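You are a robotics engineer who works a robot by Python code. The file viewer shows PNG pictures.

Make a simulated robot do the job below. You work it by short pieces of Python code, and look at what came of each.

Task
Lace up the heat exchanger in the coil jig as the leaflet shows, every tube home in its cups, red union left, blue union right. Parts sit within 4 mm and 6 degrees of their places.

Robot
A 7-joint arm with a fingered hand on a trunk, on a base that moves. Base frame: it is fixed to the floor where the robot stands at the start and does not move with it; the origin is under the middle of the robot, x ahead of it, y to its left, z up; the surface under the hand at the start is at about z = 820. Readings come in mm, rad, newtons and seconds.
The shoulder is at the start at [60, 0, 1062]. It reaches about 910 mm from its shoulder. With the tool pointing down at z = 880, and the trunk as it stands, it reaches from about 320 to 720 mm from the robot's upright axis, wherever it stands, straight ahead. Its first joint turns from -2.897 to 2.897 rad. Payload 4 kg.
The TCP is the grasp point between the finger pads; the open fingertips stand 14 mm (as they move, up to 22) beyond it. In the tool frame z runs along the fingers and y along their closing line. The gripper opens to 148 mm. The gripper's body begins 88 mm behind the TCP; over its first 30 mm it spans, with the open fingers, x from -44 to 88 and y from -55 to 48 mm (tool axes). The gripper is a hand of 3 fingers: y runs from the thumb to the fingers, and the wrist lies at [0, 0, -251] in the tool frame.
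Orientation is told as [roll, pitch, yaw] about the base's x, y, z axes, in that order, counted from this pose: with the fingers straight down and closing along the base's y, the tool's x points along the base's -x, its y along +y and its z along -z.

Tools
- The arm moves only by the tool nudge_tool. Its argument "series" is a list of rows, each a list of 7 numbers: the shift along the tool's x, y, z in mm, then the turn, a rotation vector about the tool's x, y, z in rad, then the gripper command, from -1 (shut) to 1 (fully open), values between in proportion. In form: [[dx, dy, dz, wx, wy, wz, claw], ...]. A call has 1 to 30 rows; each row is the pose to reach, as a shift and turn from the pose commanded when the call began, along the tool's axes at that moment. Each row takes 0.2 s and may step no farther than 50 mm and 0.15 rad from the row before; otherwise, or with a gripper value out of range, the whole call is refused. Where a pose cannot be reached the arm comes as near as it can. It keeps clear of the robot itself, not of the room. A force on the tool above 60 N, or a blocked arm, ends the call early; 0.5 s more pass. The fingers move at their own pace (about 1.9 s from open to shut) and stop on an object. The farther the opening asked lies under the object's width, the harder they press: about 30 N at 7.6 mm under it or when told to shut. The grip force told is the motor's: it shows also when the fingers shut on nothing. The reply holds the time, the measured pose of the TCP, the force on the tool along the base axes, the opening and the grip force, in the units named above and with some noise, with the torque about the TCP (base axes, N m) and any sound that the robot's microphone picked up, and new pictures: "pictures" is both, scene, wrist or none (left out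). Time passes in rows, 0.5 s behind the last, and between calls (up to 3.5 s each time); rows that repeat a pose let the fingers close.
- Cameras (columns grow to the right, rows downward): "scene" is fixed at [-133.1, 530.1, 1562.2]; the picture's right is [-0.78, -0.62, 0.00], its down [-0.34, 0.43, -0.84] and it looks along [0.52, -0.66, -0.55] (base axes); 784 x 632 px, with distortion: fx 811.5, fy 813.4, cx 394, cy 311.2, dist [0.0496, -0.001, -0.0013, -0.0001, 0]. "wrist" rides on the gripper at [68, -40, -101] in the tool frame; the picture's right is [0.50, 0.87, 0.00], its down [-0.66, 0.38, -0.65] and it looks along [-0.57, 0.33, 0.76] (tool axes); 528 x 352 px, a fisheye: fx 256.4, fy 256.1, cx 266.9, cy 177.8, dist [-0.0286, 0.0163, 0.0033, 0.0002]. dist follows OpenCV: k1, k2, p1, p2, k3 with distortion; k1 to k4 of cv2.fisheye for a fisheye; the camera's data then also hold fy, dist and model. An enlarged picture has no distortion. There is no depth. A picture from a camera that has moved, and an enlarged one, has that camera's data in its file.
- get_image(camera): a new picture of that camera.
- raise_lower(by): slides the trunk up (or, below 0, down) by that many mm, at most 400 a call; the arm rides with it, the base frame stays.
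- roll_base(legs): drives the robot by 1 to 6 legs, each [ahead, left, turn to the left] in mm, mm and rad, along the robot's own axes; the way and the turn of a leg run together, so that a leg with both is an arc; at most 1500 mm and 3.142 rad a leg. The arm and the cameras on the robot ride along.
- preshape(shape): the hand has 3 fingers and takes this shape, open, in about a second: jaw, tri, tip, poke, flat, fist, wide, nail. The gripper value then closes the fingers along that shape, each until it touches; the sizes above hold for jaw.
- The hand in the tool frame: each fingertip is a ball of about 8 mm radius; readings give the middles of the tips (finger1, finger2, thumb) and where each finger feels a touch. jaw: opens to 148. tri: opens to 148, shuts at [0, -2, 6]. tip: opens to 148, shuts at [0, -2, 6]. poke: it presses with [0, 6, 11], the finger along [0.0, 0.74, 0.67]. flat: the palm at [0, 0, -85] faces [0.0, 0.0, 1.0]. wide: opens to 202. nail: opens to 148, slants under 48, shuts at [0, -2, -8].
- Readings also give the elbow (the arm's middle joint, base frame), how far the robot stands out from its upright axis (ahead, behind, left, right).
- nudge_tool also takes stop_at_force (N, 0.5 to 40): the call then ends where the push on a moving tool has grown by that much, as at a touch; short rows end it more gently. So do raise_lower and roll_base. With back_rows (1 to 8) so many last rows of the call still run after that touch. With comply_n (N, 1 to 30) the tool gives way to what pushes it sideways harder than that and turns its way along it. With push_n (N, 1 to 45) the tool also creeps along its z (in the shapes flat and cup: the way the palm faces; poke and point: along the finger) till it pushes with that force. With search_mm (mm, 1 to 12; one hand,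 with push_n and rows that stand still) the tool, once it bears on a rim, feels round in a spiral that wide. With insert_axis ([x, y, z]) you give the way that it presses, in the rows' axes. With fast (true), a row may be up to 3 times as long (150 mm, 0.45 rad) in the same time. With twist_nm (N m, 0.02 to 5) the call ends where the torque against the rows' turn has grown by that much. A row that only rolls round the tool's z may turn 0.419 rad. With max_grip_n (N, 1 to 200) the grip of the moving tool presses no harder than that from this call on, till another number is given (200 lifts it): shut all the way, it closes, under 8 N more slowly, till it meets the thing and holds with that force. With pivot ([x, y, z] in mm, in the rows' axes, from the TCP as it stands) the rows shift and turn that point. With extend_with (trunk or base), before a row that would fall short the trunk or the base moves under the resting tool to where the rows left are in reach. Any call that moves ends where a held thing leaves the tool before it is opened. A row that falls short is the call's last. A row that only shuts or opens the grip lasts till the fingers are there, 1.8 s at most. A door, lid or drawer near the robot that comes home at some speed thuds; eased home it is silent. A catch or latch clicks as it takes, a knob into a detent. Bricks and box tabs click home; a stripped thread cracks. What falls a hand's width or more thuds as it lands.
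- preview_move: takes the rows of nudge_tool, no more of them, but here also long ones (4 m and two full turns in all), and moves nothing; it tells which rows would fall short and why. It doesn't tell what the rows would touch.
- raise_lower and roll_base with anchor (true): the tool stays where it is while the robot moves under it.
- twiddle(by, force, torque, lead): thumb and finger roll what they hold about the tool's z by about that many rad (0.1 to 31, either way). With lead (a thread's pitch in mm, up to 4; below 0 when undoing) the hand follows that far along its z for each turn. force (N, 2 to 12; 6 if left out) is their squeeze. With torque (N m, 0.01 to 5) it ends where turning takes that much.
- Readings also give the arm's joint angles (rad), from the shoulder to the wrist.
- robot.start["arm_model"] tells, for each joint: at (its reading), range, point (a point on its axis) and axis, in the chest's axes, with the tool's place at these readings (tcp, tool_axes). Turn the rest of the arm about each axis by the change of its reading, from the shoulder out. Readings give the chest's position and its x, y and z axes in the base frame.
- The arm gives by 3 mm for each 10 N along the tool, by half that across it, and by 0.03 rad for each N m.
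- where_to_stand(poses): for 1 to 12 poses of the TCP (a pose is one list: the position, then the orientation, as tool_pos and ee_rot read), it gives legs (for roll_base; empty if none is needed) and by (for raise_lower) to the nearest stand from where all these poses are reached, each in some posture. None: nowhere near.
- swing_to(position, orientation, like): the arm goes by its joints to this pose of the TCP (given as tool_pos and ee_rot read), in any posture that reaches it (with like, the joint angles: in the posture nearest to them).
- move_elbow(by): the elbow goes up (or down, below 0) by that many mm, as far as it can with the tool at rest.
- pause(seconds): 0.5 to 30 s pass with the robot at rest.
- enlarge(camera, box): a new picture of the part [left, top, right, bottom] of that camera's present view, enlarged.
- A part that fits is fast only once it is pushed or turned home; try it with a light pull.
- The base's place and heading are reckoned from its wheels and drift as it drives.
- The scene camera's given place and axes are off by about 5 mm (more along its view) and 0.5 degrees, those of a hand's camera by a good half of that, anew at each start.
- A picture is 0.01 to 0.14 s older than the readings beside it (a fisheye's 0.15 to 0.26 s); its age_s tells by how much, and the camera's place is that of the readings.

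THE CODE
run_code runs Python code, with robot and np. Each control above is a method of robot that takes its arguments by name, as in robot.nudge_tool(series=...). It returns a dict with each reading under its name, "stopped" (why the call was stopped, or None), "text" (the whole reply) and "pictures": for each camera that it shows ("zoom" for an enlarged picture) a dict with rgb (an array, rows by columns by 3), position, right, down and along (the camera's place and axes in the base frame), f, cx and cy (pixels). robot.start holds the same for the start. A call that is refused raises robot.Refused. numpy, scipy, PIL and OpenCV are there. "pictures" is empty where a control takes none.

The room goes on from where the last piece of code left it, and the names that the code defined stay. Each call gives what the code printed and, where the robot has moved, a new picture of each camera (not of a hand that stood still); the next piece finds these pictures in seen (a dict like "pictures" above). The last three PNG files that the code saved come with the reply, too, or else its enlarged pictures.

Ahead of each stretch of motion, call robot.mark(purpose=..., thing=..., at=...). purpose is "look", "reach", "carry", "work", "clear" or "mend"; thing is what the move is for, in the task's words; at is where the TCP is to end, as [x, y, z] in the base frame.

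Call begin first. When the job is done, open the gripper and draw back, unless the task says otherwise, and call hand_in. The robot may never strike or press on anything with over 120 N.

Request:
begin()

```text
The code runs in /workdir/runs/start0.
t: 0.0
tool_pos: [168.8, -275.7, 1208.5]
ee_rot: [0.0, -0.001, -0.001]
wrist_force: [0.5, 0.5, 0.5]
moment: [0.0, 0.03, 0.0]
finger_gap: 147.9
grip_force: 0.1
shape: jaw
fingertips: [[71.2, 41.0, 5.5], [-70.9, 40.7, 5.9], [0.0, -82.4, 6.1]]
joint angles: [0.178, -0.278, -0.77, 1.674, -0.192, 1.667, -2.519]
elbow: [-9.0, -12.7, 1393.3]
trunk travel left (down, up): [-497.0, 93.0]
robot x, y, heading: [1.4, 0.0, -0.004]
stands out: [261.0, 285.0, 310.0, 367.0]
chest position: [0.5, 0.6, 1062.0]
chest axes: [[1.0, 0.0, 0.0], [0.0, 1.0, 0.0], [0.0, 0.0, 1.0]]
at 0 s; pictures: scene, wrist
```

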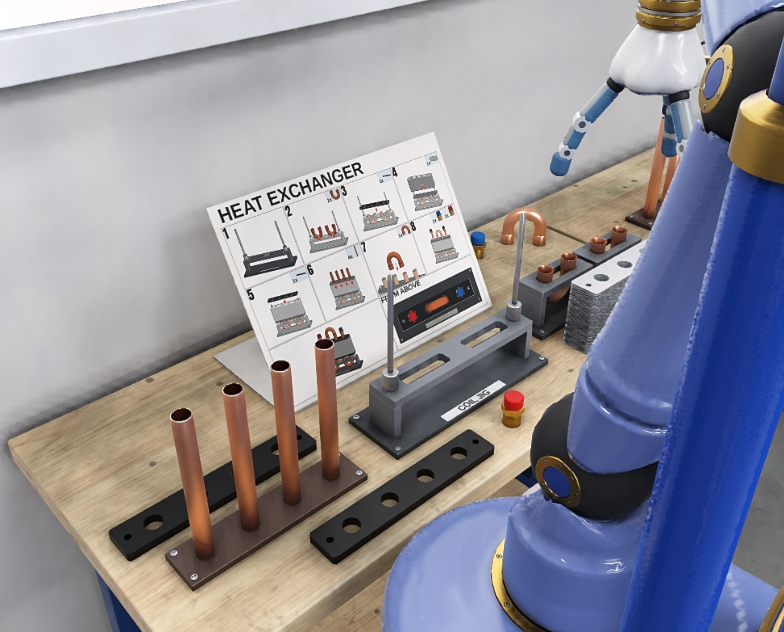

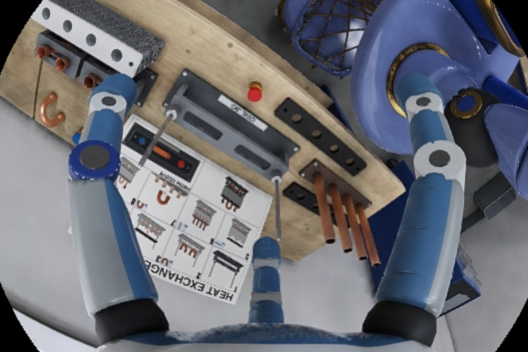

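```python
from PIL import Image
import json
print(robot.start.keys())
for k,v in robot.start.items():
    if k not in('pictures','text'): print(k,v)
for c,p in robot.start['pictures'].items():
    print(c,{k:v for k,v in p.items() if k!='rgb'})
r=robot.enlarge(camera='scene',box=[200,120,500,400])
Image.fromarray(r['pictures']['zoom']['rgb']).save('leaf.png')
print(r['pictures']['zoom']['rgb'].shape)
print({k:v for k,v in r['pictures']['zoom'].items() if k!='rgb'})
```

```text
dict_keys(['stopped', 'text', 't', 'tool_pos', 'ee_rot', 'wrist_force', 'moment', 'finger_gap', 'grip_force', 'shape', 'fingertips', 'joint angles', 'elbow', 'trunk travel left (down, up)', 'robot x, y, heading', 'stands out', 'chest position', 'chest axes', 'pictures', 'arm_model'])
stopped None
t 0.0
tool_pos [168.8, -275.7, 1208.5]
ee_rot [0.0, -0.001, -0.001]
wrist_force [0.5, 0.5, 0.5]
moment [0.0, 0.03, 0.0]
finger_gap 147.9
grip_force 0.1
shape jaw
fingertips [[71.2, 41.0, 5.5], [-70.9, 40.7, 5.9], [0.0, -82.4, 6.1]]
joint angles [0.178, -0.278, -0.77, 1.674, -0.192, 1.667, -2.519]
elbow [-9.0, -12.7, 1393.3]
trunk travel left (down, up) [-497.0, 93.0]
robot x, y, heading [1.4, 0.0, -0.004]
stands out [261.0, 285.0, 310.0, 367.0]
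chest position [0.5, 0.6, 1062.0]
chest axes [[1.0, 0.0, 0.0], [0.0, 1.0, 0.0], [0.0, 0.0, 1.0]]
arm_model {'at': [0.17872, -0.27663, -0.76952, 1.67412, -0.19216, 1.66679, -2.51834], 'range': [[-2.86234, 2.86234], [-1.46608, 2.05949], [-2.56563, 2.56563], [0.03491, 2.56563], [-2.86234, 2.86234], [-2.00713, 2.00713], [-3.00197, 3.00197]], 'point': [[60.0, 0.0, -161.7], [60.1, 0.0, 0.2], [32.9, 4.9, 97.3], [-10.1, -13.2, 331.2], [42.3, -98.1, 376.8], [170.1, -275.8, 397.8], [170.1, -275.8, 327.8]], 'axis': [[0.0, 0.0, -1.0], [0.1778, 0.9841, 0.0], [-0.2688, 0.0486, 0.962], [0.7864, 0.5878, 0.1901], [0.581, -0.8082, 0.0959], [0.812, 0.5837, 0.0], [-0.0001, 0.0, -1.0]], 'slides': [False, False, False, False, False, False, False], 'tcp': [170.1, -275.8, 147.2], 'tool_axes': [[-1.0, -0.0001, 0.0001], [-0.0001, 1.0, 0.0], [-0.0001, 0.0, -1.0]]}
scene {'position': array([-133.1,  530.1, 1562.2]), 'right': array([-0.7831, -0.6219,  0.    ]), 'down': array([-0.34  ,  0.4281, -0.8374]), 'along': array([ 0.5207, -0.6557, -0.5467]), 'f': 811.5, 'cx': 394.0, 'cy': 311.2, 'fy': 813.4, 'dist': array([ 0.0496, -0.001 , -0.0013, -0.0001,  0.    ]), 'model': 'radial', 'age_s': 0.126}
wrist {'position': array([ 101. , -313.8, 1308.9]), 'right': array([-5.00e-01,  8.66e-01, -7.00e-04]), 'down': array([0.6558, 0.3791, 0.6528]), 'along': array([ 0.5656,  0.3259, -0.7575]), 'f': 256.4, 'cx': 266.9, 'cy': 177.8, 'fy': 256.1, 'dist': array([-0.0286,  0.0163,  0.0033,  0.0002]), 'model': 'fisheye', 'age_s': 0.215}
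(636, 784, 3)
{'position': array([-133.1,  530.1, 1562.2]), 'right': array([-0.7831, -0.6219,  0.    ]), 'down': array([-0.34  ,  0.4281, -0.8374]), 'along': array([ 0.5207, -0.6557, -0.5467]), 'f': 1853.1, 'cx': 491.8, 'cy': 433.8, 'age_s': 0.126}
at 0 s; pictures: leaf.png
```

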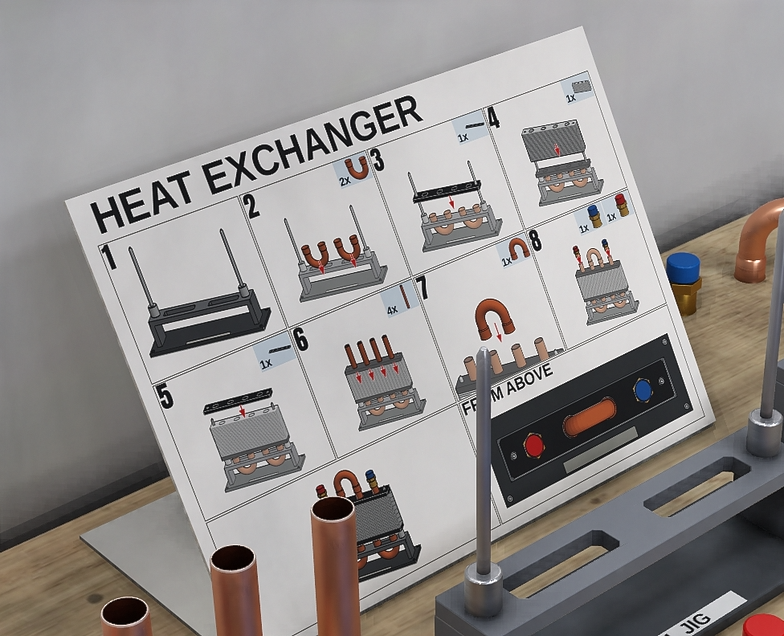

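```python
def zoom(cam,box,name):
    r=robot.enlarge(camera=cam,box=box)
    p=r['pictures']['zoom']
    Image.fromarray(p['rgb']).save(name+'.png')
    return p
Z={}
Z['a']=zoom('scene',[280,160,410,265],'za')
Z['b']=zoom('scene',[340,140,480,275],'zb')
Z['c']=zoom('scene',[250,245,390,385],'zc')
```

```text
at 0 s; pictures: za.png, zb.png, zc.png
```

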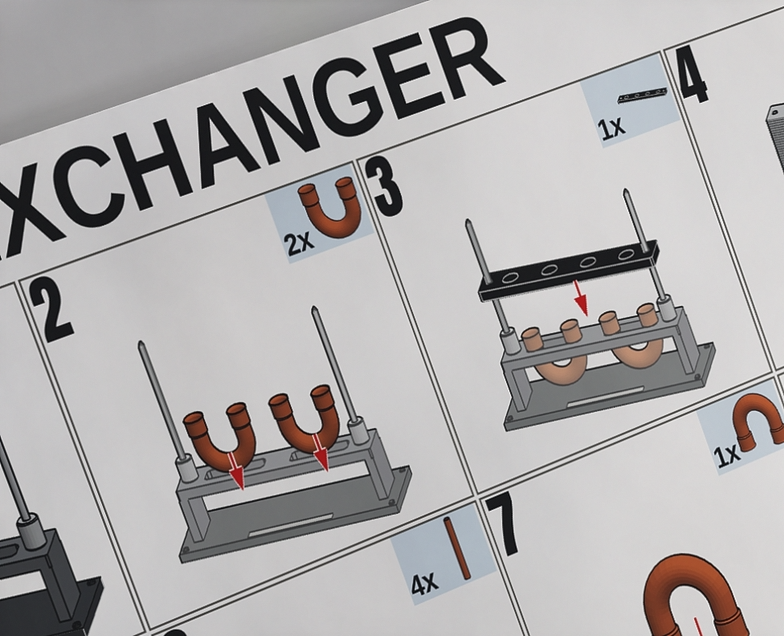

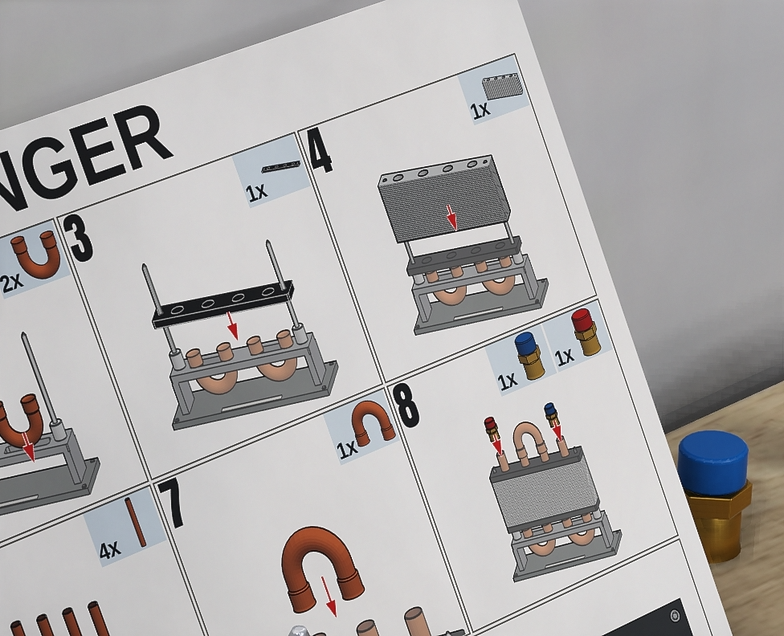

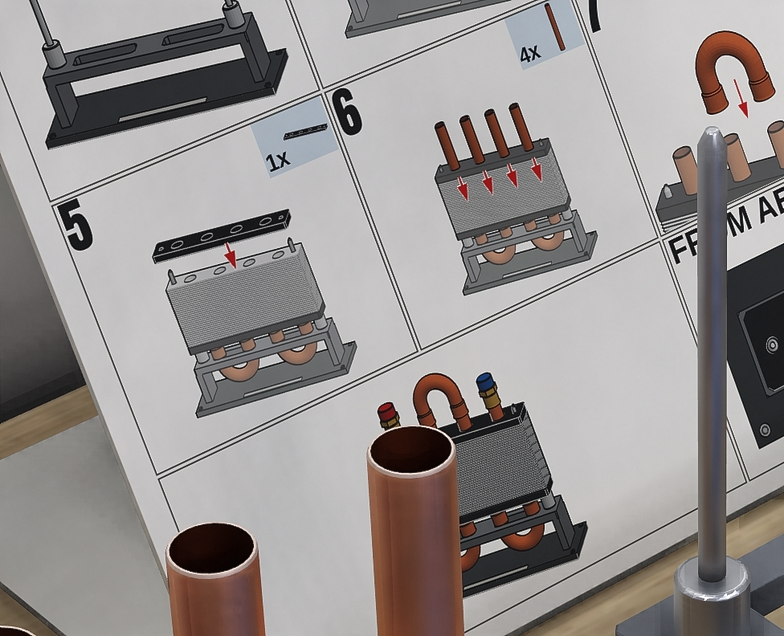

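```python
Z['d']=zoom('scene',[340,260,570,460],'zd')
Z['e']=zoom('scene',[460,180,690,365],'ze')
Z['f']=zoom('scene',[90,320,420,600],'zf')
```

```text
at 0 s; pictures: zd.png, ze.png, zf.png
```

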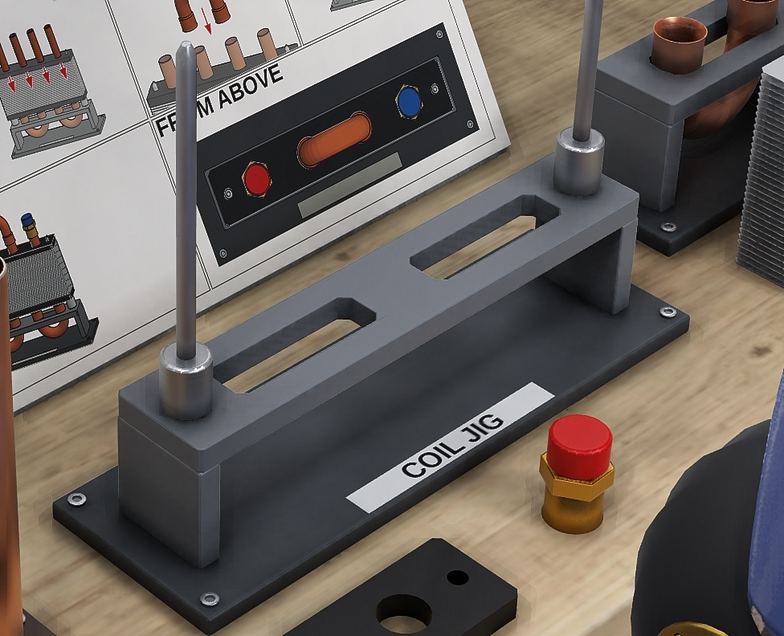

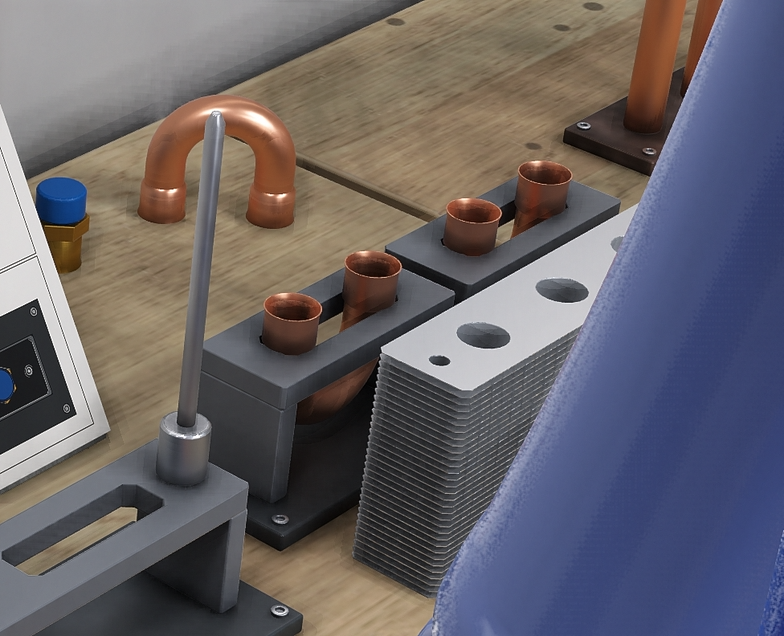

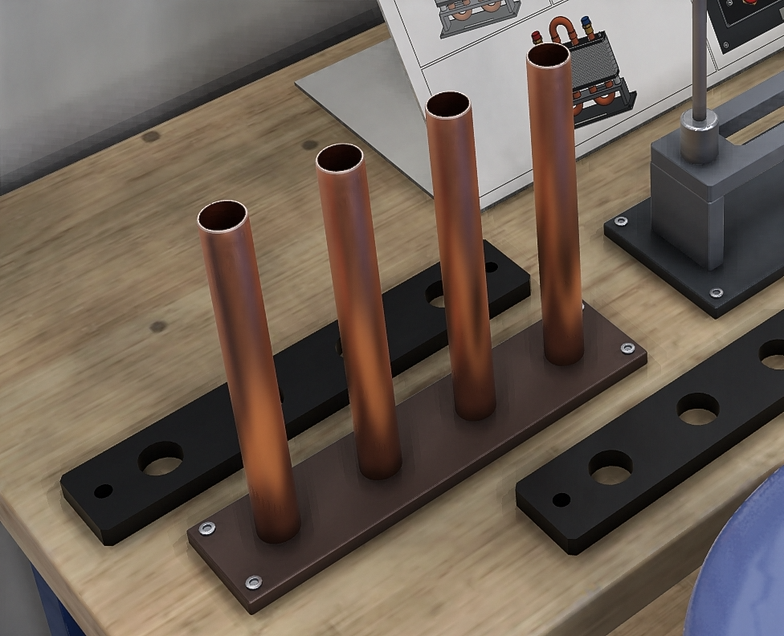

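```python
Z['g']=zoom('scene',[580,80,784,260],'zg')
Z['h']=zoom('wrist',[0,0,264,176],'zh')
Z['i']=zoom('wrist',[150,50,420,290],'zi')
print({k:v for k,v in Z['h'].items() if k!='rgb'})
print({k:v for k,v in Z['i'].items() if k!='rgb'})
```

```text
{'position': array([ 101. , -313.8, 1308.9]), 'right': array([-5.00e-01,  8.66e-01, -7.00e-04]), 'down': array([0.6558, 0.3791, 0.6528]), 'along': array([ 0.5656,  0.3259, -0.7575]), 'f': 247.0, 'cx': 529.6, 'cy': 529.6, 'age_s': 0.215}
{'position': array([ 101. , -313.8, 1308.9]), 'right': array([-5.00e-01,  8.66e-01, -7.00e-04]), 'down': array([0.6558, 0.3791, 0.6528]), 'along': array([ 0.5656,  0.3259, -0.7575]), 'f': 401.0, 'cx': 219.5, 'cy': 282.7, 'age_s': 0.215}
at 0 s; pictures: zg.png, zh.png, zi.png
```

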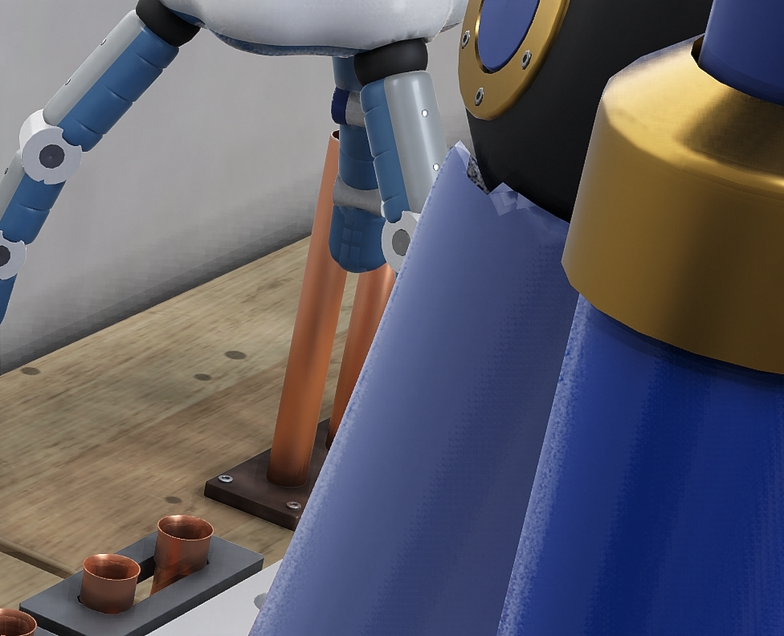

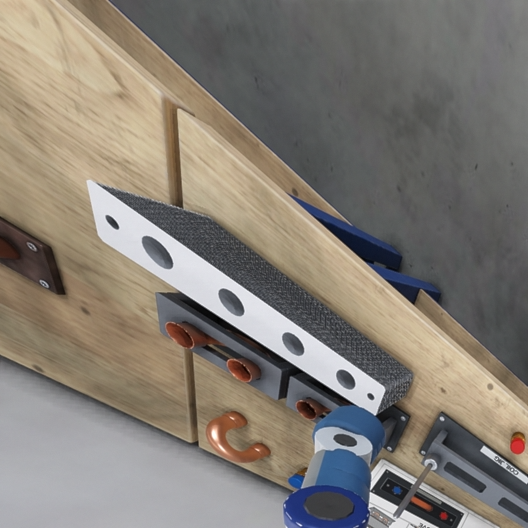

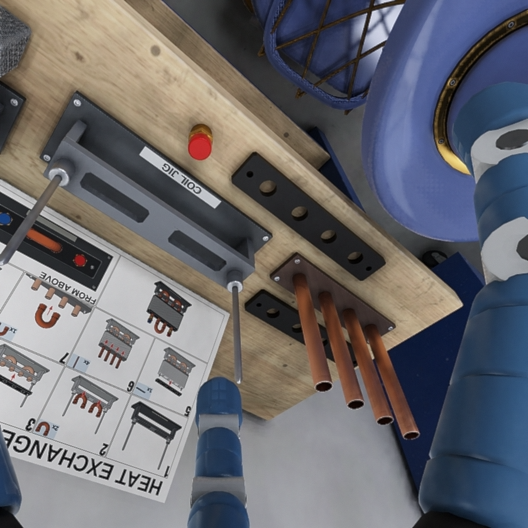

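```python
import cv2
from scipy.spatial.transform import Rotation as Rot
np.set_printoptions(precision=1,suppress=True,linewidth=150)
def camR(p): return np.array([p['right'],p['down'],p['along']],float).T
def ray(p,u,v):
    m=p.get('model')
    if m is None:
        x=(u-p['cx'])/p['f']; y=(v-p['cy'])/p.get('fy',p['f'])
    else:
        K=np.array([[p['f'],0,p['cx']],[0,p['fy'],p['cy']],[0,0,1]],float)
        pt=np.array([[[u,v]]],float)
        if m=='fisheye': x,y=cv2.fisheye.undistortPoints(pt,K,np.array(p['dist'],float))[0,0]
        else: x,y=cv2.undistortPoints(pt,K,np.array(p['dist'],float))[0,0]
    d=camR(p)@np.array([x,y,1.]); return np.array(p['position'],float),d/np.linalg.norm(d)
def proj(p,X):
    X=np.atleast_2d(np.array(X,float)); c=(X-p['position'])@camR(p)
    m=p.get('model')
    if m is None:
        return np.stack([c[:,0]/c[:,2]*p['f']+p['cx'],c[:,1]/c[:,2]*p['f']+p['cy']],1)
    K=np.array([[p['f'],0,p['cx']],[0,p['fy'],p['cy']],[0,0,1]],float)
    if m=='fisheye':
        r=np.hypot(c[:,0],c[:,1]); th=np.arctan2(r,c[:,2]); k=p['dist']
        td=th*(1+k[0]*th**2+k[1]*th**4+k[2]*th**6+k[3]*th**8)
        return np.stack([c[:,0]/r*td*p['f']+p['cx'],c[:,1]/r*td*p['fy']+p['cy']],1)
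    return cv2.projectPoints(c,np.zeros(3),np.zeros(3),K,np.array(p['dist'],float))[0][:,0]
def onz(p,u,v,z):
    o,d=ray(p,u,v); return o+d*(z-o[2])/d[2]
def tri(*obs):
    A=np.zeros((3,3));b=np.zeros(3);R=[]
    for p,u,v in obs:
        o,d=ray(p,u,v);M=np.eye(3)-np.outer(d,d);A+=M;b+=M@o;R.append((M,o))
    X=np.linalg.solve(A,b)
    return X,np.array([np.linalg.norm(M@(X-o)) for M,o in R])
d,e,f,g,h,i=[Z[k] for k in 'defghi']
print('jig screw near-left',tri((d,209,599),(i,265,238)))
print('jig screw near-right',tri((d,668,312),(i,77,103)))
print('pin L tip',tri((d,187,42),(i,238,383)))
print('pinL base',tri((d,186,356),(i,235,285)))
print('pinR base',tri((d,580,139),(i,58,178)))
print('red top',tri((d,581,434),(i,200,148)))
for a,b in [((548,54),(323,386)),((448,104),(355,404)),((340,157),(384,421)),((222,215),(411,436))]:
    print('tube top',tri((f,*a),(i,*b)))
for a,b in [((610,466),(356,258)),((698,407),(328,237)),((561,499),(368,269))]:
    print('plate hole',tri((f,*a),(i,*b)))
print('plate small hole R',tri((d,457,577),(i,249,173)))
print('fin small hole',tri((e,439,360),(h,371,396)))
print('fin hole1',tri((e,483,335),(h,346,379)))
print('fin hole2',tri((e,561,290),(h,293,343)))
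print('cup4',tri((e,545,172),(h,177,335)))
print('cup3',tri((e,473,210),(h,239,371)))
print('cup2',tri((e,373,264),(h,307,409)))
print('rack2 screws',tri((e,584,125),(h,45,282)),tri((e,650,151),(h,32,247)))
print('top bend feet',onz(e,161,210,820),onz(e,270,216,820))
print('blue',onz(e,63,262,820))
print('rack2 tube',onz(g,291,475,830))
```

```text
jig screw near-left (array([354.2, -93.1, 830.4]), array([1.8, 1.8]))
jig screw near-right (array([ 306.3, -382.6,  832. ]), array([1., 1.]))
pin L tip (array([ 391.4, -125.2, 1066.7]), array([1.6, 1.6]))
pinL base (array([ 390.5, -125. ,  917.7]), array([3.3, 3.3]))
pinR base (array([ 352.3, -364.9,  919.6]), array([1.1, 1.1]))
red top (array([ 270.9, -242.3,  864.7]), array([1.7, 1.7]))
tube top (array([ 391.1,   -5.5, 1029.6]), array([2.3, 2.3]))
tube top (array([ 401. ,   54. , 1029.4]), array([2.1, 2.1]))
tube top (array([ 410.9,  113.4, 1029.9]), array([1.7, 1.7]))
tube top (array([ 420.4,  173.4, 1030.2]), array([1.8, 1.8]))
plate hole (array([315.1,  43.7, 832.5]), array([2., 2.]))
plate hole (array([306.4, -16.8, 831.9]), array([1.4, 1.4]))
plate hole (array([321.6,  74.7, 831.5]), array([1.3, 1.3]))
plate small hole R (array([ 281.5, -167.3,  830.9]), array([2., 2.]))
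fin small hole (array([ 283.4, -461.7,  931.7]), array([1.5, 1.5]))
fin hole1 (array([ 278.1, -493.1,  931.8]), array([1.5, 1.5]))
fin hole2 (array([ 268.7, -552.5,  931.2]), array([1.7, 1.7]))
cup4 (array([ 340.4, -691.9,  911.8]), array([0.9, 0.9]))
cup3 (array([ 348.6, -628.8,  913.7]), array([1.1, 1.1]))
cup2 (array([ 359.6, -549.4,  913.5]), array([2.3, 2.3]))
rack2 screws (array([ 402.5, -903.5,  835.2]), array([2.5, 2.5])) (array([ 361.3, -898.5,  834.6]), array([0.7, 0.7]))
top bend feet [ 556.8 -688.3  820. ] [ 505.3 -720.1  820. ]
blue [ 566.9 -604.2  820. ]
rack2 tube [ 382.2 -941.8  830. ]
at 0 s; pictures: none, as the robot has not moved
```

```python
def height_at(p,u,v,xy):
    o,d=ray(p,u,v); t=((np.array(xy)-o[:2])@d[:2])/(d[:2]@d[:2]); X=o+t*d
    return X
Z['j']=zoom('scene',[620,100,720,240],'zj')
Z['k']=zoom('wrist',[0,0,100,100],'zk')
print(height_at(g,352,137,(382,-942)))
Image.fromarray(robot.start['pictures']['wrist']['rgb']).resize((1584,1056),Image.BICUBIC).save('w0.png')
```

```text
[ 383.7 -941.4 1027.6]
at 0 s; pictures: zj.png, zk.png, w0.png
```

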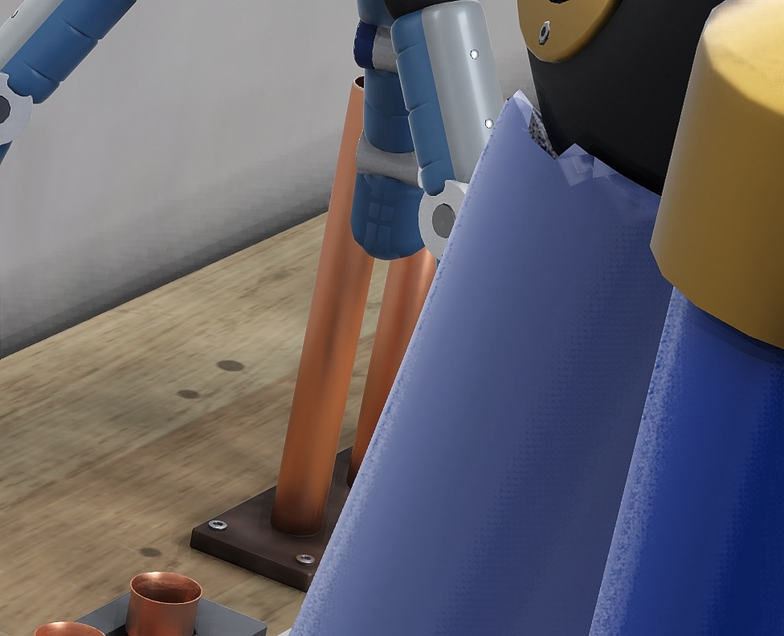

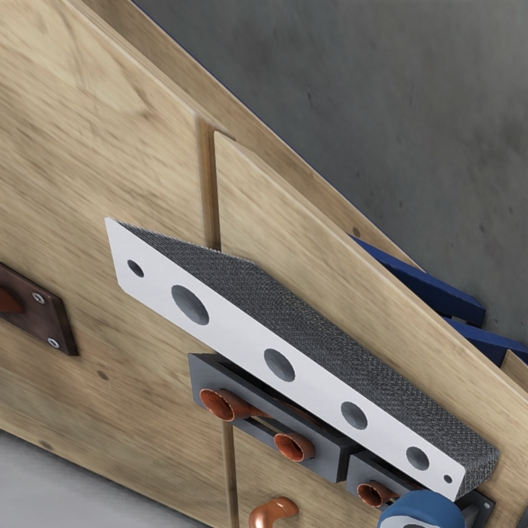

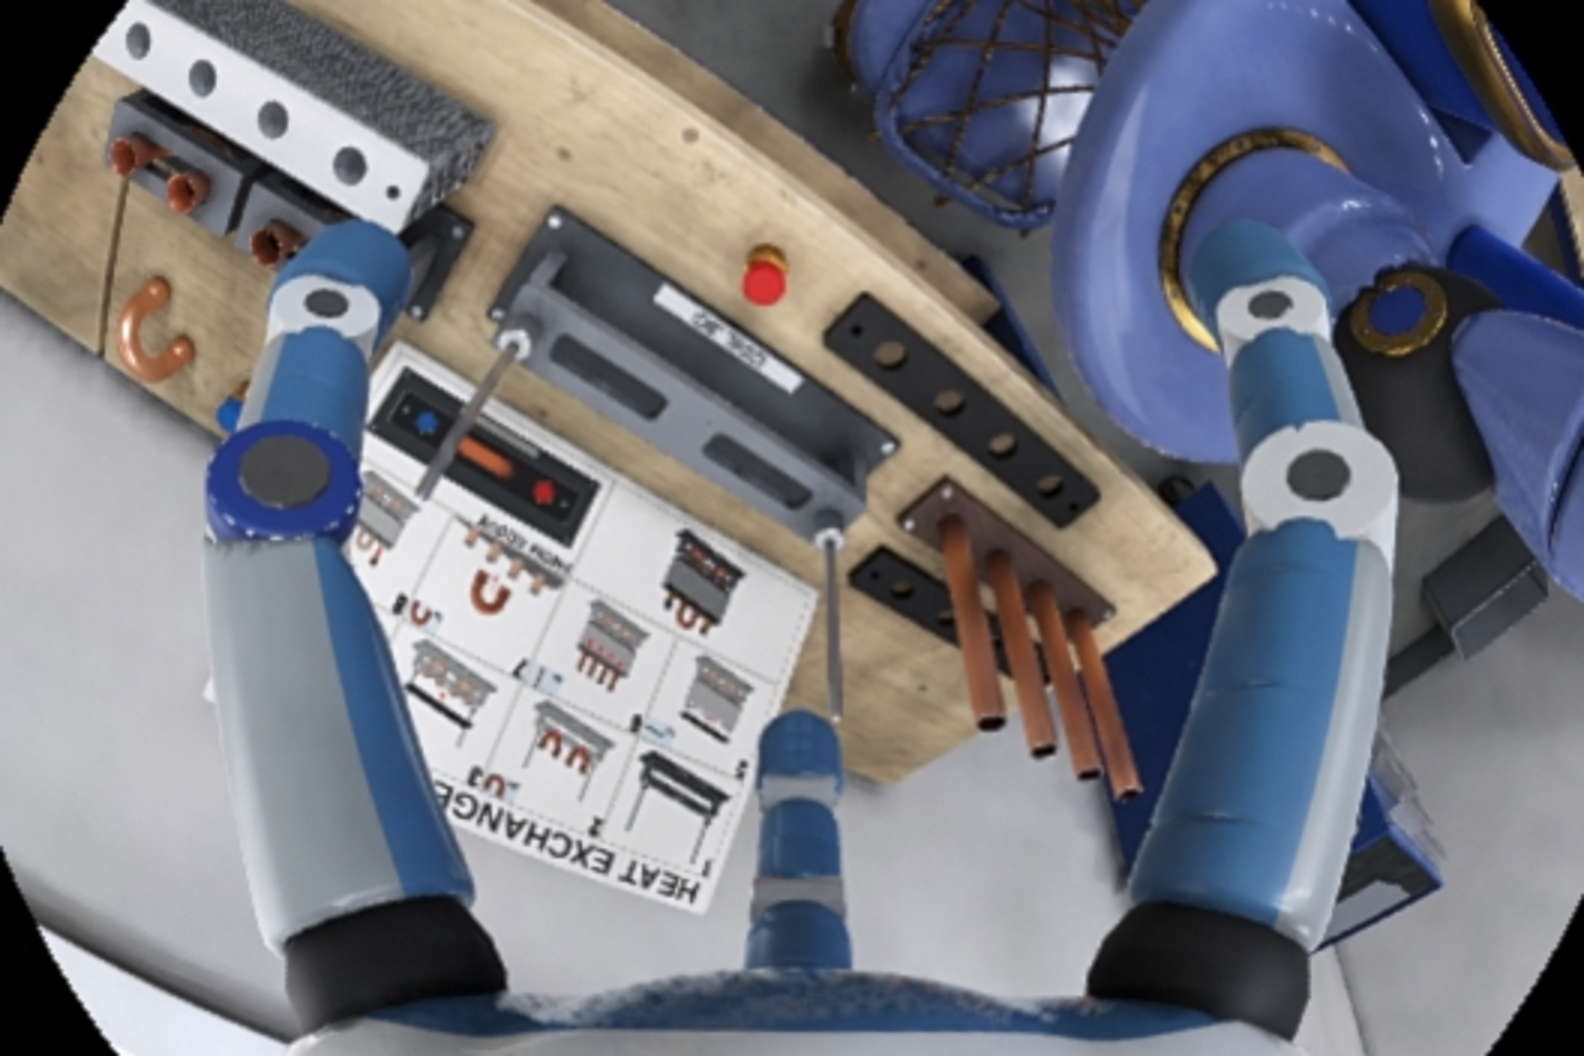

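```python
print('rear plate small R',tri((f,491,267),(i,262,305)))
for uv in [(103,491),(160,457),(491,267)]: print('rear',onz(f,*uv,831.5))
for uv in [(561,499),(610,466),(698,407)]: print('front',onz(f,*uv,831.5))
print('front plate corners',[onz(f,*uv,831.5) for uv in [(516,487),(520,480),(567,541),(577,541)]])
print('rack corners',[onz(f,*uv,831) for uv in [(188,529),(252,602),(648,352),(586,301)]])
print('rack screws',[onz(f,*uv,831) for uv in [(207,527),(253,582),(627,348)]])
print('leaflet foot',[onz(f,*uv,822) for uv in [(295,84),(483,208)]])
s=robot.start['pictures']['scene'];w=robot.start['pictures']['wrist']
print('leaflet top L',tri((s,207,208),(w,704/3,912/3)))
print('leaflet bottom L',tri((f,483,208),(w,815/3,588/3)))
print('leaflet bottom R',tri((s,492,303),(w,396/3,341/3)))
print('table corner',tri((s,8,441),(w,891/3,783/3)))
print('table edge',onz(w,1215/3,570/3,820),onz(w,800/3,200/3,820),onz(w,560/3,15/3,820))
print('blue top',tri((e,62,188),(h,296,481)))
print('bend feet',tri((e,161,212),(h,262,449)),tri((e,270,216),(h,235,418)))
print('jig top corners',[onz(d,*uv,895) for uv in [(119,392),(198,453),(639,194)]])
print('jig top corner tri',tri((d,198,453),(i,254,268)),tri((d,639,194),(i,66,146)))
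def pv(pos,rpy):
    return robot.where_to_stand(poses=[list(pos)+list(rpy)])
yaw=np.radians(-99)
for n,pos in dict(bend1=(368,-490,905),bend2=(348,-629,905),fin=(264,-582,900),pl1=(301,-47,830),pl2=(470,20,830),red=(271,-242,855),blue=(567,-604,855),top=(531,-704,880),jig=(371,-245,905),jighi=(371,-245,1290),t4=(420,173,1290)).items():
    print(n,pv(pos,(0,0,yaw))['text'])
```

```text
rear plate small R (array([465. , -24.5, 835.2]), array([2.7, 2.7]))
rear [508.2 214.7 831.5]
rear [504.  182.6 831.5]
rear [471.5 -28.5 831.5]
front [323.1  74.4 831.5]
front [318.1  42.7 831.5]
front [308.3 -17.4 831.5]
front plate corners [array([346.3,  82.8, 831.5]), array([347.9,  78.2, 831.5]), array([303. ,  92.2, 831.5]), array([299.2,  89.2, 831.5])]
rack corners [array([455.4, 203.2, 831. ]), array([396.3, 212.1, 831. ]), array([355.8, -32.7, 831. ]), array([409.6, -41.9, 831. ])]
rack screws [array([449. , 196.5, 831. ]), array([405. , 204.2, 831. ]), array([366.9, -27.8, 831. ])]
leaflet foot [array([709.3, -85.2, 822. ]), array([520.6, -71.4, 822. ])]
leaflet top L (array([ 666.2,  -80.2, 1083.8]), array([3.8, 3.8]))
leaflet bottom L (array([510.8, -64.1, 829.5]), array([2.4, 2.4]))
leaflet bottom R (array([ 448.1, -467.8,  830.2]), array([2.4, 2.4]))
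table corner (array([778.5, 206.6, 815.1]), array([4.5, 4.5]))
table edge [303.1 273.4 820. ] [ 221.  -245.5  820. ] [ 177.9 -439.1  820. ]
blue top (array([ 566.5, -602.5,  861.9]), array([4.4, 4.4]))
bend feet (array([ 554.6, -686.6,  818.7]), array([1.5, 1.5])) (array([ 507.5, -725.6,  816.3]), array([0.8, 0.8]))
jig top corners [array([ 419.7, -113.6,  895. ]), array([ 369.5, -103. ,  895. ]), array([ 326.1, -376.3,  895. ])]
jig top corner tri (array([ 370.3, -106.2,  890.6]), array([2., 2.])) (array([ 323.3, -370.1,  899.7]), array([0.4, 0.4]))
bend1 legs: [[0.0, -75.0, 0.0]]
by: 0.0
bend2 legs: [[0.0, -225.0, 0.0]]
by: 0.0
fin legs: [[0.0, -150.0, 0.0]]
by: 0.0
pl1 legs: []
by: -100.0
pl2 legs: []
by: 0.0
red legs: []
by: 0.0
blue legs: [[-75.0, -525.0, 0.0]]
by: 0.0
top legs: [[-75.0, -675.0, 0.0]]
by: 0.0
jig legs: []
by: 0.0
jighi legs: [[0.0, -150.0, 0.0]]
by: 0.0
t4 legs: [[75.0, 300.0, 0.0]]
by: 0.0
at 0 s; pictures: scene, wrist
```

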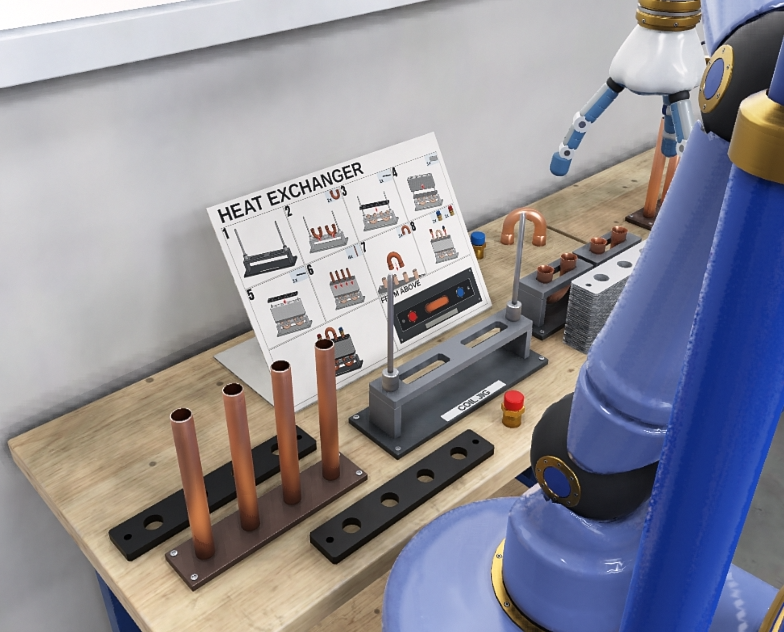

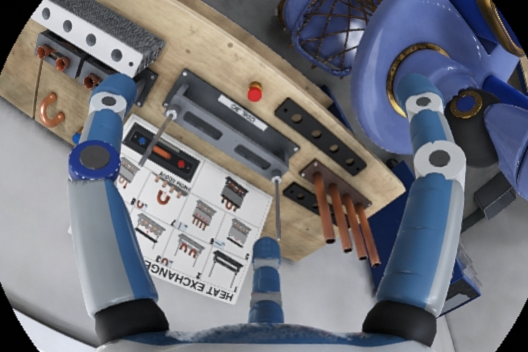

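```python
from scipy.optimize import least_squares
AM=robot.start['arm_model']
q0=np.array(AM['at']);QR=np.array(AM['range']);PT=np.array(AM['point']);AX=np.array(AM['axis']);AX=AX/np.linalg.norm(AX,axis=1)[:,None]
T0=np.array(AM['tcp']);R0=np.array(AM['tool_axes']).T
RD=np.diag([-1.,1,-1])
def rpy2R(r): return Rot.from_euler('xyz',r).as_matrix()@RD
def R2rpy(R): return Rot.from_matrix(R@RD).as_euler('xyz')
def fk(q,pts=False):
    R=np.eye(3);t=np.zeros(3);P=[]
    for k in range(7):
        P.append(R@PT[k]+t)
        Rk=Rot.from_rotvec(AX[k]*(q[k]-q0[k])).as_matrix()
        t=t+R@(PT[k]-Rk@PT[k]);R=R@Rk
    if pts: return R@T0+t,R@R0,np.array(P)
    return R@T0+t,R@R0
def ik(p,R,qs,chest=(0,0,1062),w=0.02):
    p=np.array(p,float)-chest
    def res(q):
        a,b=fk(q); return np.r_[a-p,300*Rot.from_matrix(b@R.T).as_rotvec(),w*(q-qs)]
    r=least_squares(res,np.clip(qs,QR[:,0]+1e-3,QR[:,1]-1e-3),bounds=(QR[:,0],QR[:,1]))
    return r.x,np.linalg.norm(r.fun[:6])
np.set_printoptions(precision=2,suppress=True,linewidth=170)
print(fk(np.zeros(7),True))
Rg=rpy2R([0,0,yaw])
for z in (830,905,1020,1100,1200,1290):
  for tz in (-100,0,93):
    ok=[]
    for rr in range(200,700,25):
        q,er=ik((60+rr,0,z),Rg,np.array([0.3,0.3,-0.5,1.5,0,1.2,0]),chest=(0,0,1062+tz))
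        if er<0.5: ok.append(rr)
    print(z,tz,ok[:1],ok[-1:])
```

```text
(array([ 60.22,   0.  , 910.77]), array([[ 0., -1.,  0.],
       [ 1.,  0., -0.],
       [ 0.,  0.,  1.]]), array([[  60.  ,    0.  , -161.7 ],
       [  60.1 ,    0.02,    0.2 ],
       [  60.03,    0.  ,  101.16],
       [  96.62,    0.01,  336.84],
       [  60.09,   -0.02,  440.28],
       [  60.19,    0.03,  660.17],
       [  60.19,    0.03,  730.17]]))
830 -100 [250] [650]
830 0 [275] [650]
830 93 [250] [650]
905 -100 [200] [625]
905 0 [250] [650]
905 93 [275] [650]
1020 -100 [200] [575]
1020 0 [200] [625]
1020 93 [250] [650]
1100 -100 [200] [525]
1100 0 [200] [575]
1100 93 [200] [625]
1200 -100 [200] [375]
1200 0 [200] [525]
1200 93 [200] [575]
1290 -100 [] []
1290 0 [200] [400]
1290 93 [200] [525]
at 0 s; pictures: none, as the robot has not moved
```

```python
P=dict(bend1=(368,-490,905),bend1h=(368,-490,1080),bend2=(348,-629,905),bend2h=(348,-629,1080),fin=(264,-582,900),finh=(264,-582,1170),pl1=(301,-47,830),pl1h=(301,-47,1100),pl2=(490,93,830),pl2h=(490,93,1100),red=(271,-242,855),blue=(567,-604,855),top=(531,-704,880),jig=(371,-245,905),jighi=(385,-155,1290),jighiR=(357,-335,1290),t4=(420,173,1020),t4h=(420,173,1150),t1=(391,-5,1020))
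for b in [(-25,-160),(-35,-220),(-45,-280),(-75,-450)]:
    out=[]
    for n,p in P.items():
        r=robot.where_to_stand(poses=[[p[0]-b[0],p[1]-b[1],p[2],0,0,yaw]])
        if r['legs'] or r['by']: out.append((n,r['legs'],r['by']))
    print(b,out)
```

```text
(-25, -160) [('bend1h', [[0.0, -75.0, 0.0]], 0.0), ('bend2', [[0.0, -75.0, 0.0]], 0.0), ('bend2h', [[0.0, -150.0, 0.0]], 0.0), ('finh', [[0.0, -150.0, 0.0]], 0.0), ('pl2h', [[0.0, 225.0, 0.0]], 0.0), ('red', [], -100.0), ('blue', [[0.0, -225.0, 0.0]], 0.0), ('top', [[0.0, -225.0, 0.0]], 0.0), ('jighiR', [[0.0, -75.0, 0.0]], 0.0), ('t4', [[0.0, 75.0, 0.0]], 0.0), ('t4h', [[0.0, 225.0, 0.0]], 0.0)]
(-35, -220) [('bend2h', [[0.0, -75.0, 0.0]], 0.0), ('finh', [[0.0, -75.0, 0.0]], 0.0), ('pl2', [[0.0, 75.0, 0.0]], 0.0), ('pl2h', [[75.0, 300.0, 0.0]], 0.0), ('red', [], -100.0), ('blue', [[0.0, -225.0, 0.0]], 0.0), ('top', [[0.0, -225.0, 0.0]], 0.0), ('jighiR', [[0.0, -75.0, 0.0]], 0.0), ('t4', [[0.0, 150.0, 0.0]], 0.0), ('t4h', [[0.0, 300.0, 0.0]], 0.0)]
(-45, -280) [('bend2h', [[0.0, -75.0, 0.0]], 0.0), ('pl2', [[0.0, 150.0, 0.0]], 0.0), ('pl2h', [[75.0, 300.0, 0.0]], 0.0), ('blue', [[0.0, -225.0, 0.0]], 0.0), ('top', [[0.0, -225.0, 0.0]], 0.0), ('jighi', [[0.0, 75.0, 0.0]], 0.0), ('t4', [[0.0, 225.0, 0.0]], 0.0), ('t4h', [[75.0, 300.0, 0.0]], 0.0)]
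(-75, -450) [('pl1h', [[0.0, 75.0, 0.0]], 0.0), ('pl2', [[75.0, 300.0, 0.0]], 0.0), ('pl2h', [[75.0, 450.0, 0.0]], 0.0), ('blue', [[0.0, -75.0, 0.0]], 0.0), ('top', [[0.0, -225.0, 0.0]], 0.0), ('jighi', [[75.0, 300.0, 0.0]], 0.0), ('jighiR', [[0.0, 75.0, 0.0]], 0.0), ('t4', [[75.0, 300.0, 0.0]], 0.0), ('t4h', [[75.0, 450.0, 0.0]], 0.0), ('t1', [[0.0, 225.0, 0.0]], 0.0)]
at 0 s; pictures: scene, wrist
```

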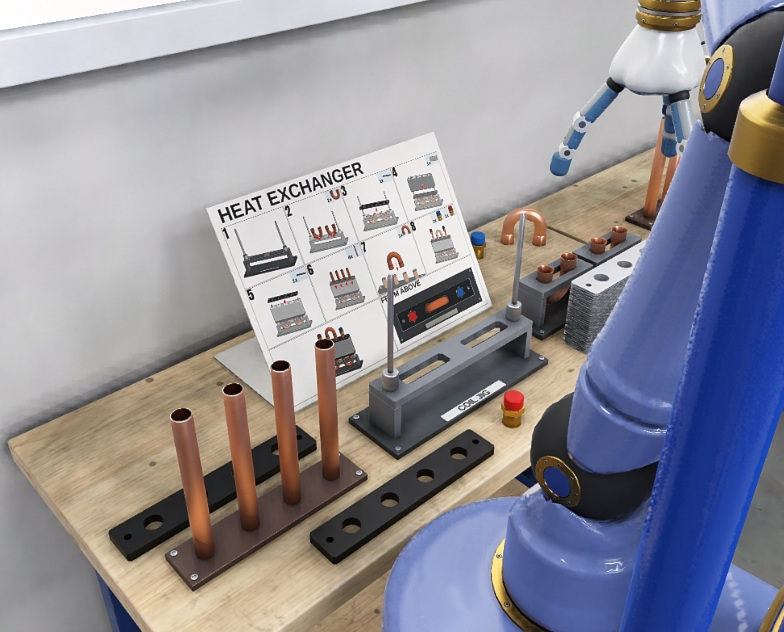

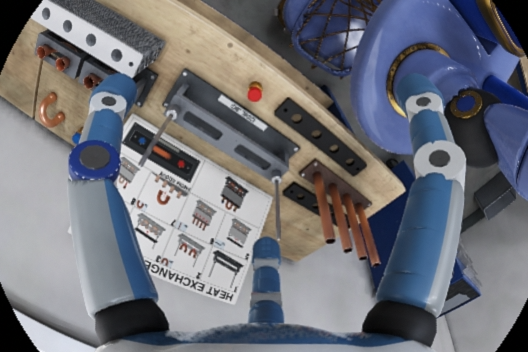

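```python
from scipy.spatial.transform import Slerp
LAST=dict(robot.start)
def upd(r):
    global LAST
    if 'tool_pos' in r: LAST=r
    return r
def cur(): return np.array(LAST['tool_pos'],float),rpy2R(LAST['ee_rot'])
def row(p,R,g,p0,Rc): return list(Rc.T@(np.array(p,float)-p0))+list(Rot.from_matrix(Rc.T@R).as_rotvec())+[float(g)]
def prev(wps):
    p0,Rc=cur()
    return robot.preview_move(series=[row(p,R,1,p0,Rc) for p,R in wps])
for tgt in [(368,-490,1080),(368,-490,905),(371,-245,1290),(490,93,1100),(264,-582,1170),(420,173,1150),(301,-47,830),(271,-242,855)]:
    r=prev([((300,-300,1200),rpy2R([0,0,-0.9])),(tgt,Rg)])
    print(tgt,r['text'])
print(r.keys())
```

```text
(368, -490, 1080) every row is in reach
fingertips at the last pose, as now bent (base frame): [[421.0, -426.0, 1074.0], [399.0, -566.0, 1074.0], [288.0, -477.0, 1074.0]]
(368, -490, 905) every row is in reach
fingertips at the last pose, as now bent (base frame): [[421.0, -426.0, 899.0], [399.0, -566.0, 899.0], [288.0, -477.0, 899.0]]
(371, -245, 1290) every row is in reach
fingertips at the last pose, as now bent (base frame): [[424.0, -181.0, 1284.0], [402.0, -321.0, 1284.0], [291.0, -232.0, 1284.0]]
(490, 93, 1100) every row is in reach
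fingertips at the last pose, as now bent (base frame): [[542.0, 157.0, 1094.0], [520.0, 17.0, 1094.0], [410.0, 106.0, 1094.0]]
(264, -582, 1170) would fall short: row 2 (row 2: joint 6 at its end (1 is at the shoulder); short by 74.0 mm and 0.209 rad; no clear posture reaches the last pose from here; it does with the base 0.0 mm ahead and -200.0 to the left; it does with the tool turned by [-0.419, -0.314, 0.0] rad about the base axes; with extend_with the robot looks for a place from which the rows are in reach)
fingertips at the last pose, as now bent (base frame): [[317.0, -518.0, 1164.0], [295.0, -659.0, 1164.0], [185.0, -569.0, 1164.0]]
(420, 173, 1150) every row is in reach
fingertips at the last pose, as now bent (base frame): [[472.0, 237.0, 1144.0], [450.0, 97.0, 1144.0], [340.0, 186.0, 1144.0]]
(301, -47, 830) would fall short: row 2 (row 2: joint 4 at its end (1 is at the shoulder); short by 39.0 mm and 0.07 rad; the last pose is in reach with the trunk moved by -100.0 mm; with extend_with the robot looks for a place from which the rows are in reach)
fingertips at the last pose, as now bent (base frame): [[353.0, 17.0, 824.0], [331.0, -124.0, 824.0], [221.0, -34.0, 824.0]]
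(271, -242, 855) every row is in reach
fingertips at the last pose, as now bent (base frame): [[323.0, -178.0, 849.0], [301.0, -319.0, 849.0], [191.0, -229.0, 849.0]]
dict_keys(['stopped', 'text', 'every row is in reach', 'fingertips at the last pose, as now bent (base frame)', 'pictures'])
at 0 s; pictures: scene, wrist
```

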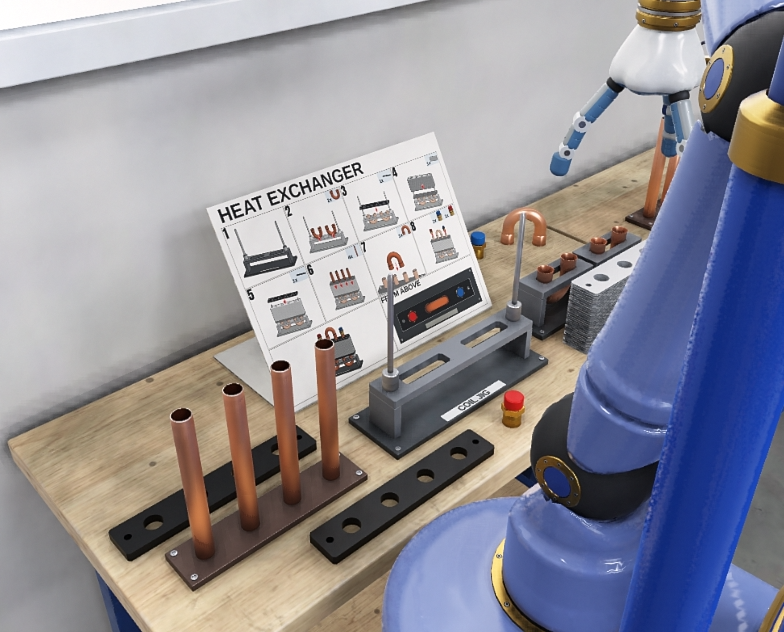

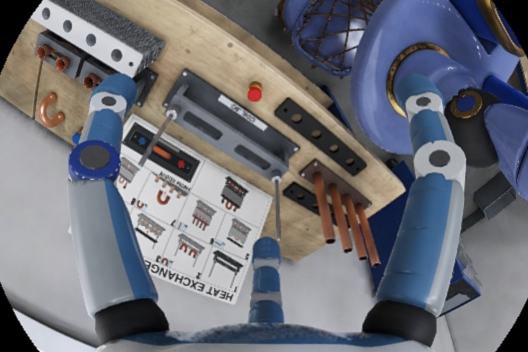

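```python
Z['l']=zoom('wrist',[200,0,420,170],'zl')
Z['m']=zoom('wrist',[330,100,528,330],'zm')
Z['n']=zoom('scene',[0,420,784,632],'zn')
for uv in [(330,230),(400,262),(440,295),(295,198)]:
    print(uv,[onz(h,*uv,z) for z in (0,150,300)])
```

```text
(330, 230) [array([  248.22, -1018.42,     0.  ]), array([ 231.34, -937.67,  150.  ]), array([ 214.47, -856.92,  300.  ])]
(400, 262) [array([ 205.98, -795.76,    0.  ]), array([ 193.95, -740.52,  150.  ]), array([ 181.92, -685.29,  300.  ])]
(440, 295) [array([ 218.94, -644.82,    0.  ]), array([ 205.42, -606.89,  150.  ]), array([ 191.91, -568.95,  300.  ])]
(295, 198) [array([  229.29, -1119.68,     0.  ]), array([  214.59, -1027.33,   150.  ]), array([ 199.89, -934.98,  300.  ])]
at 0 s; pictures: zl.png, zm.png, zn.png
```

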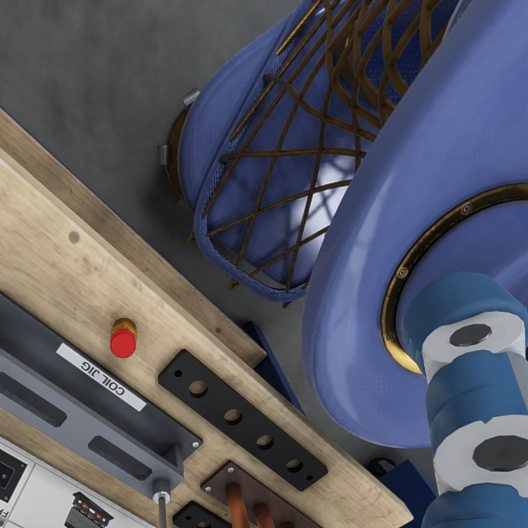

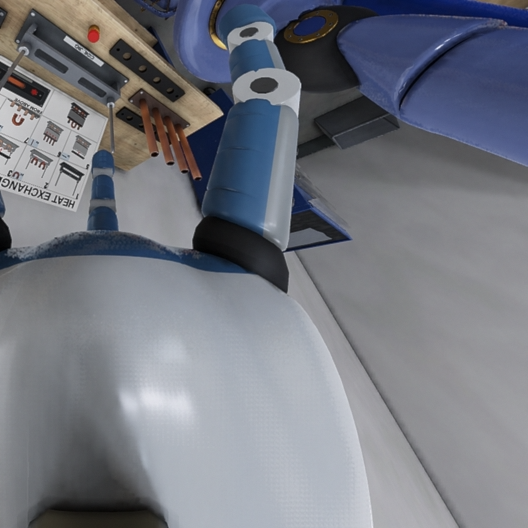

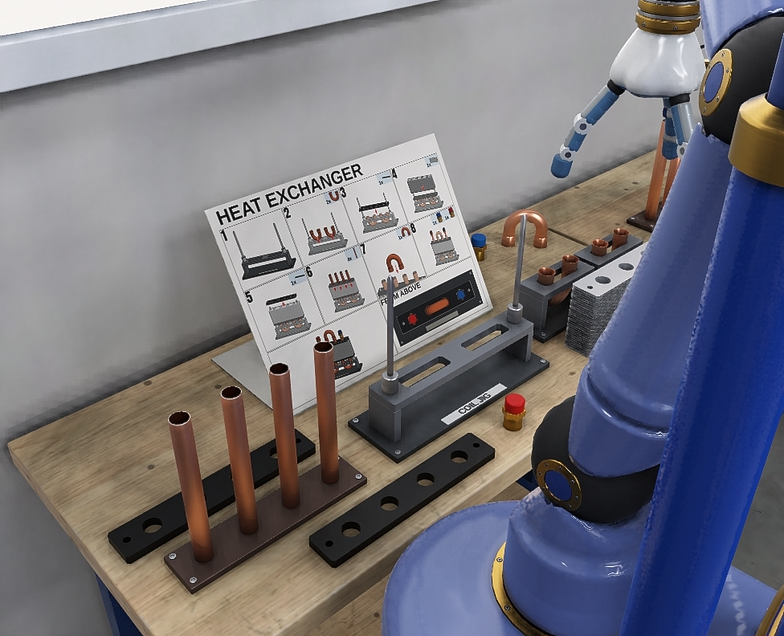

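```python
np.set_printoptions(precision=4,suppress=True,linewidth=170)
for k in range(4):
    r=robot.get_image(camera='wrist'); p=r['pictures']['wrist']
    print(list(r.keys()),p['position'],p['right'],p['down'],p['along'])
print(r['text'])
np.set_printoptions(precision=2,suppress=True,linewidth=170)
Z['o']=zoom('wrist',[222,215,310,303],'zo')
Z['p']=zoom('wrist',[70,55,158,143],'zp')
Z['q']=zoom('wrist',[375,55,463,143],'zq')
```

```text
['stopped', 'text', 'taken', 'pictures'] [ 101.  -313.8 1308.9] [-0.5     0.866  -0.0007] [0.6558 0.3791 0.6528] [ 0.5656  0.3259 -0.7575]
['stopped', 'text', 'taken', 'pictures'] [ 101.  -313.8 1308.9] [-0.5     0.866  -0.0007] [0.6558 0.3791 0.6528] [ 0.5656  0.3259 -0.7575]
['stopped', 'text', 'taken', 'pictures'] [ 101.  -313.8 1308.9] [-0.5     0.866  -0.0007] [0.6558 0.3791 0.6528] [ 0.5656  0.3259 -0.7575]
['stopped', 'text', 'taken', 'pictures'] [ 101.  -313.8 1308.9] [-0.5     0.866  -0.0007] [0.6558 0.3791 0.6528] [ 0.5656  0.3259 -0.7575]
taken
at 0 s; pictures: zo.png, zp.png, zq.png
```

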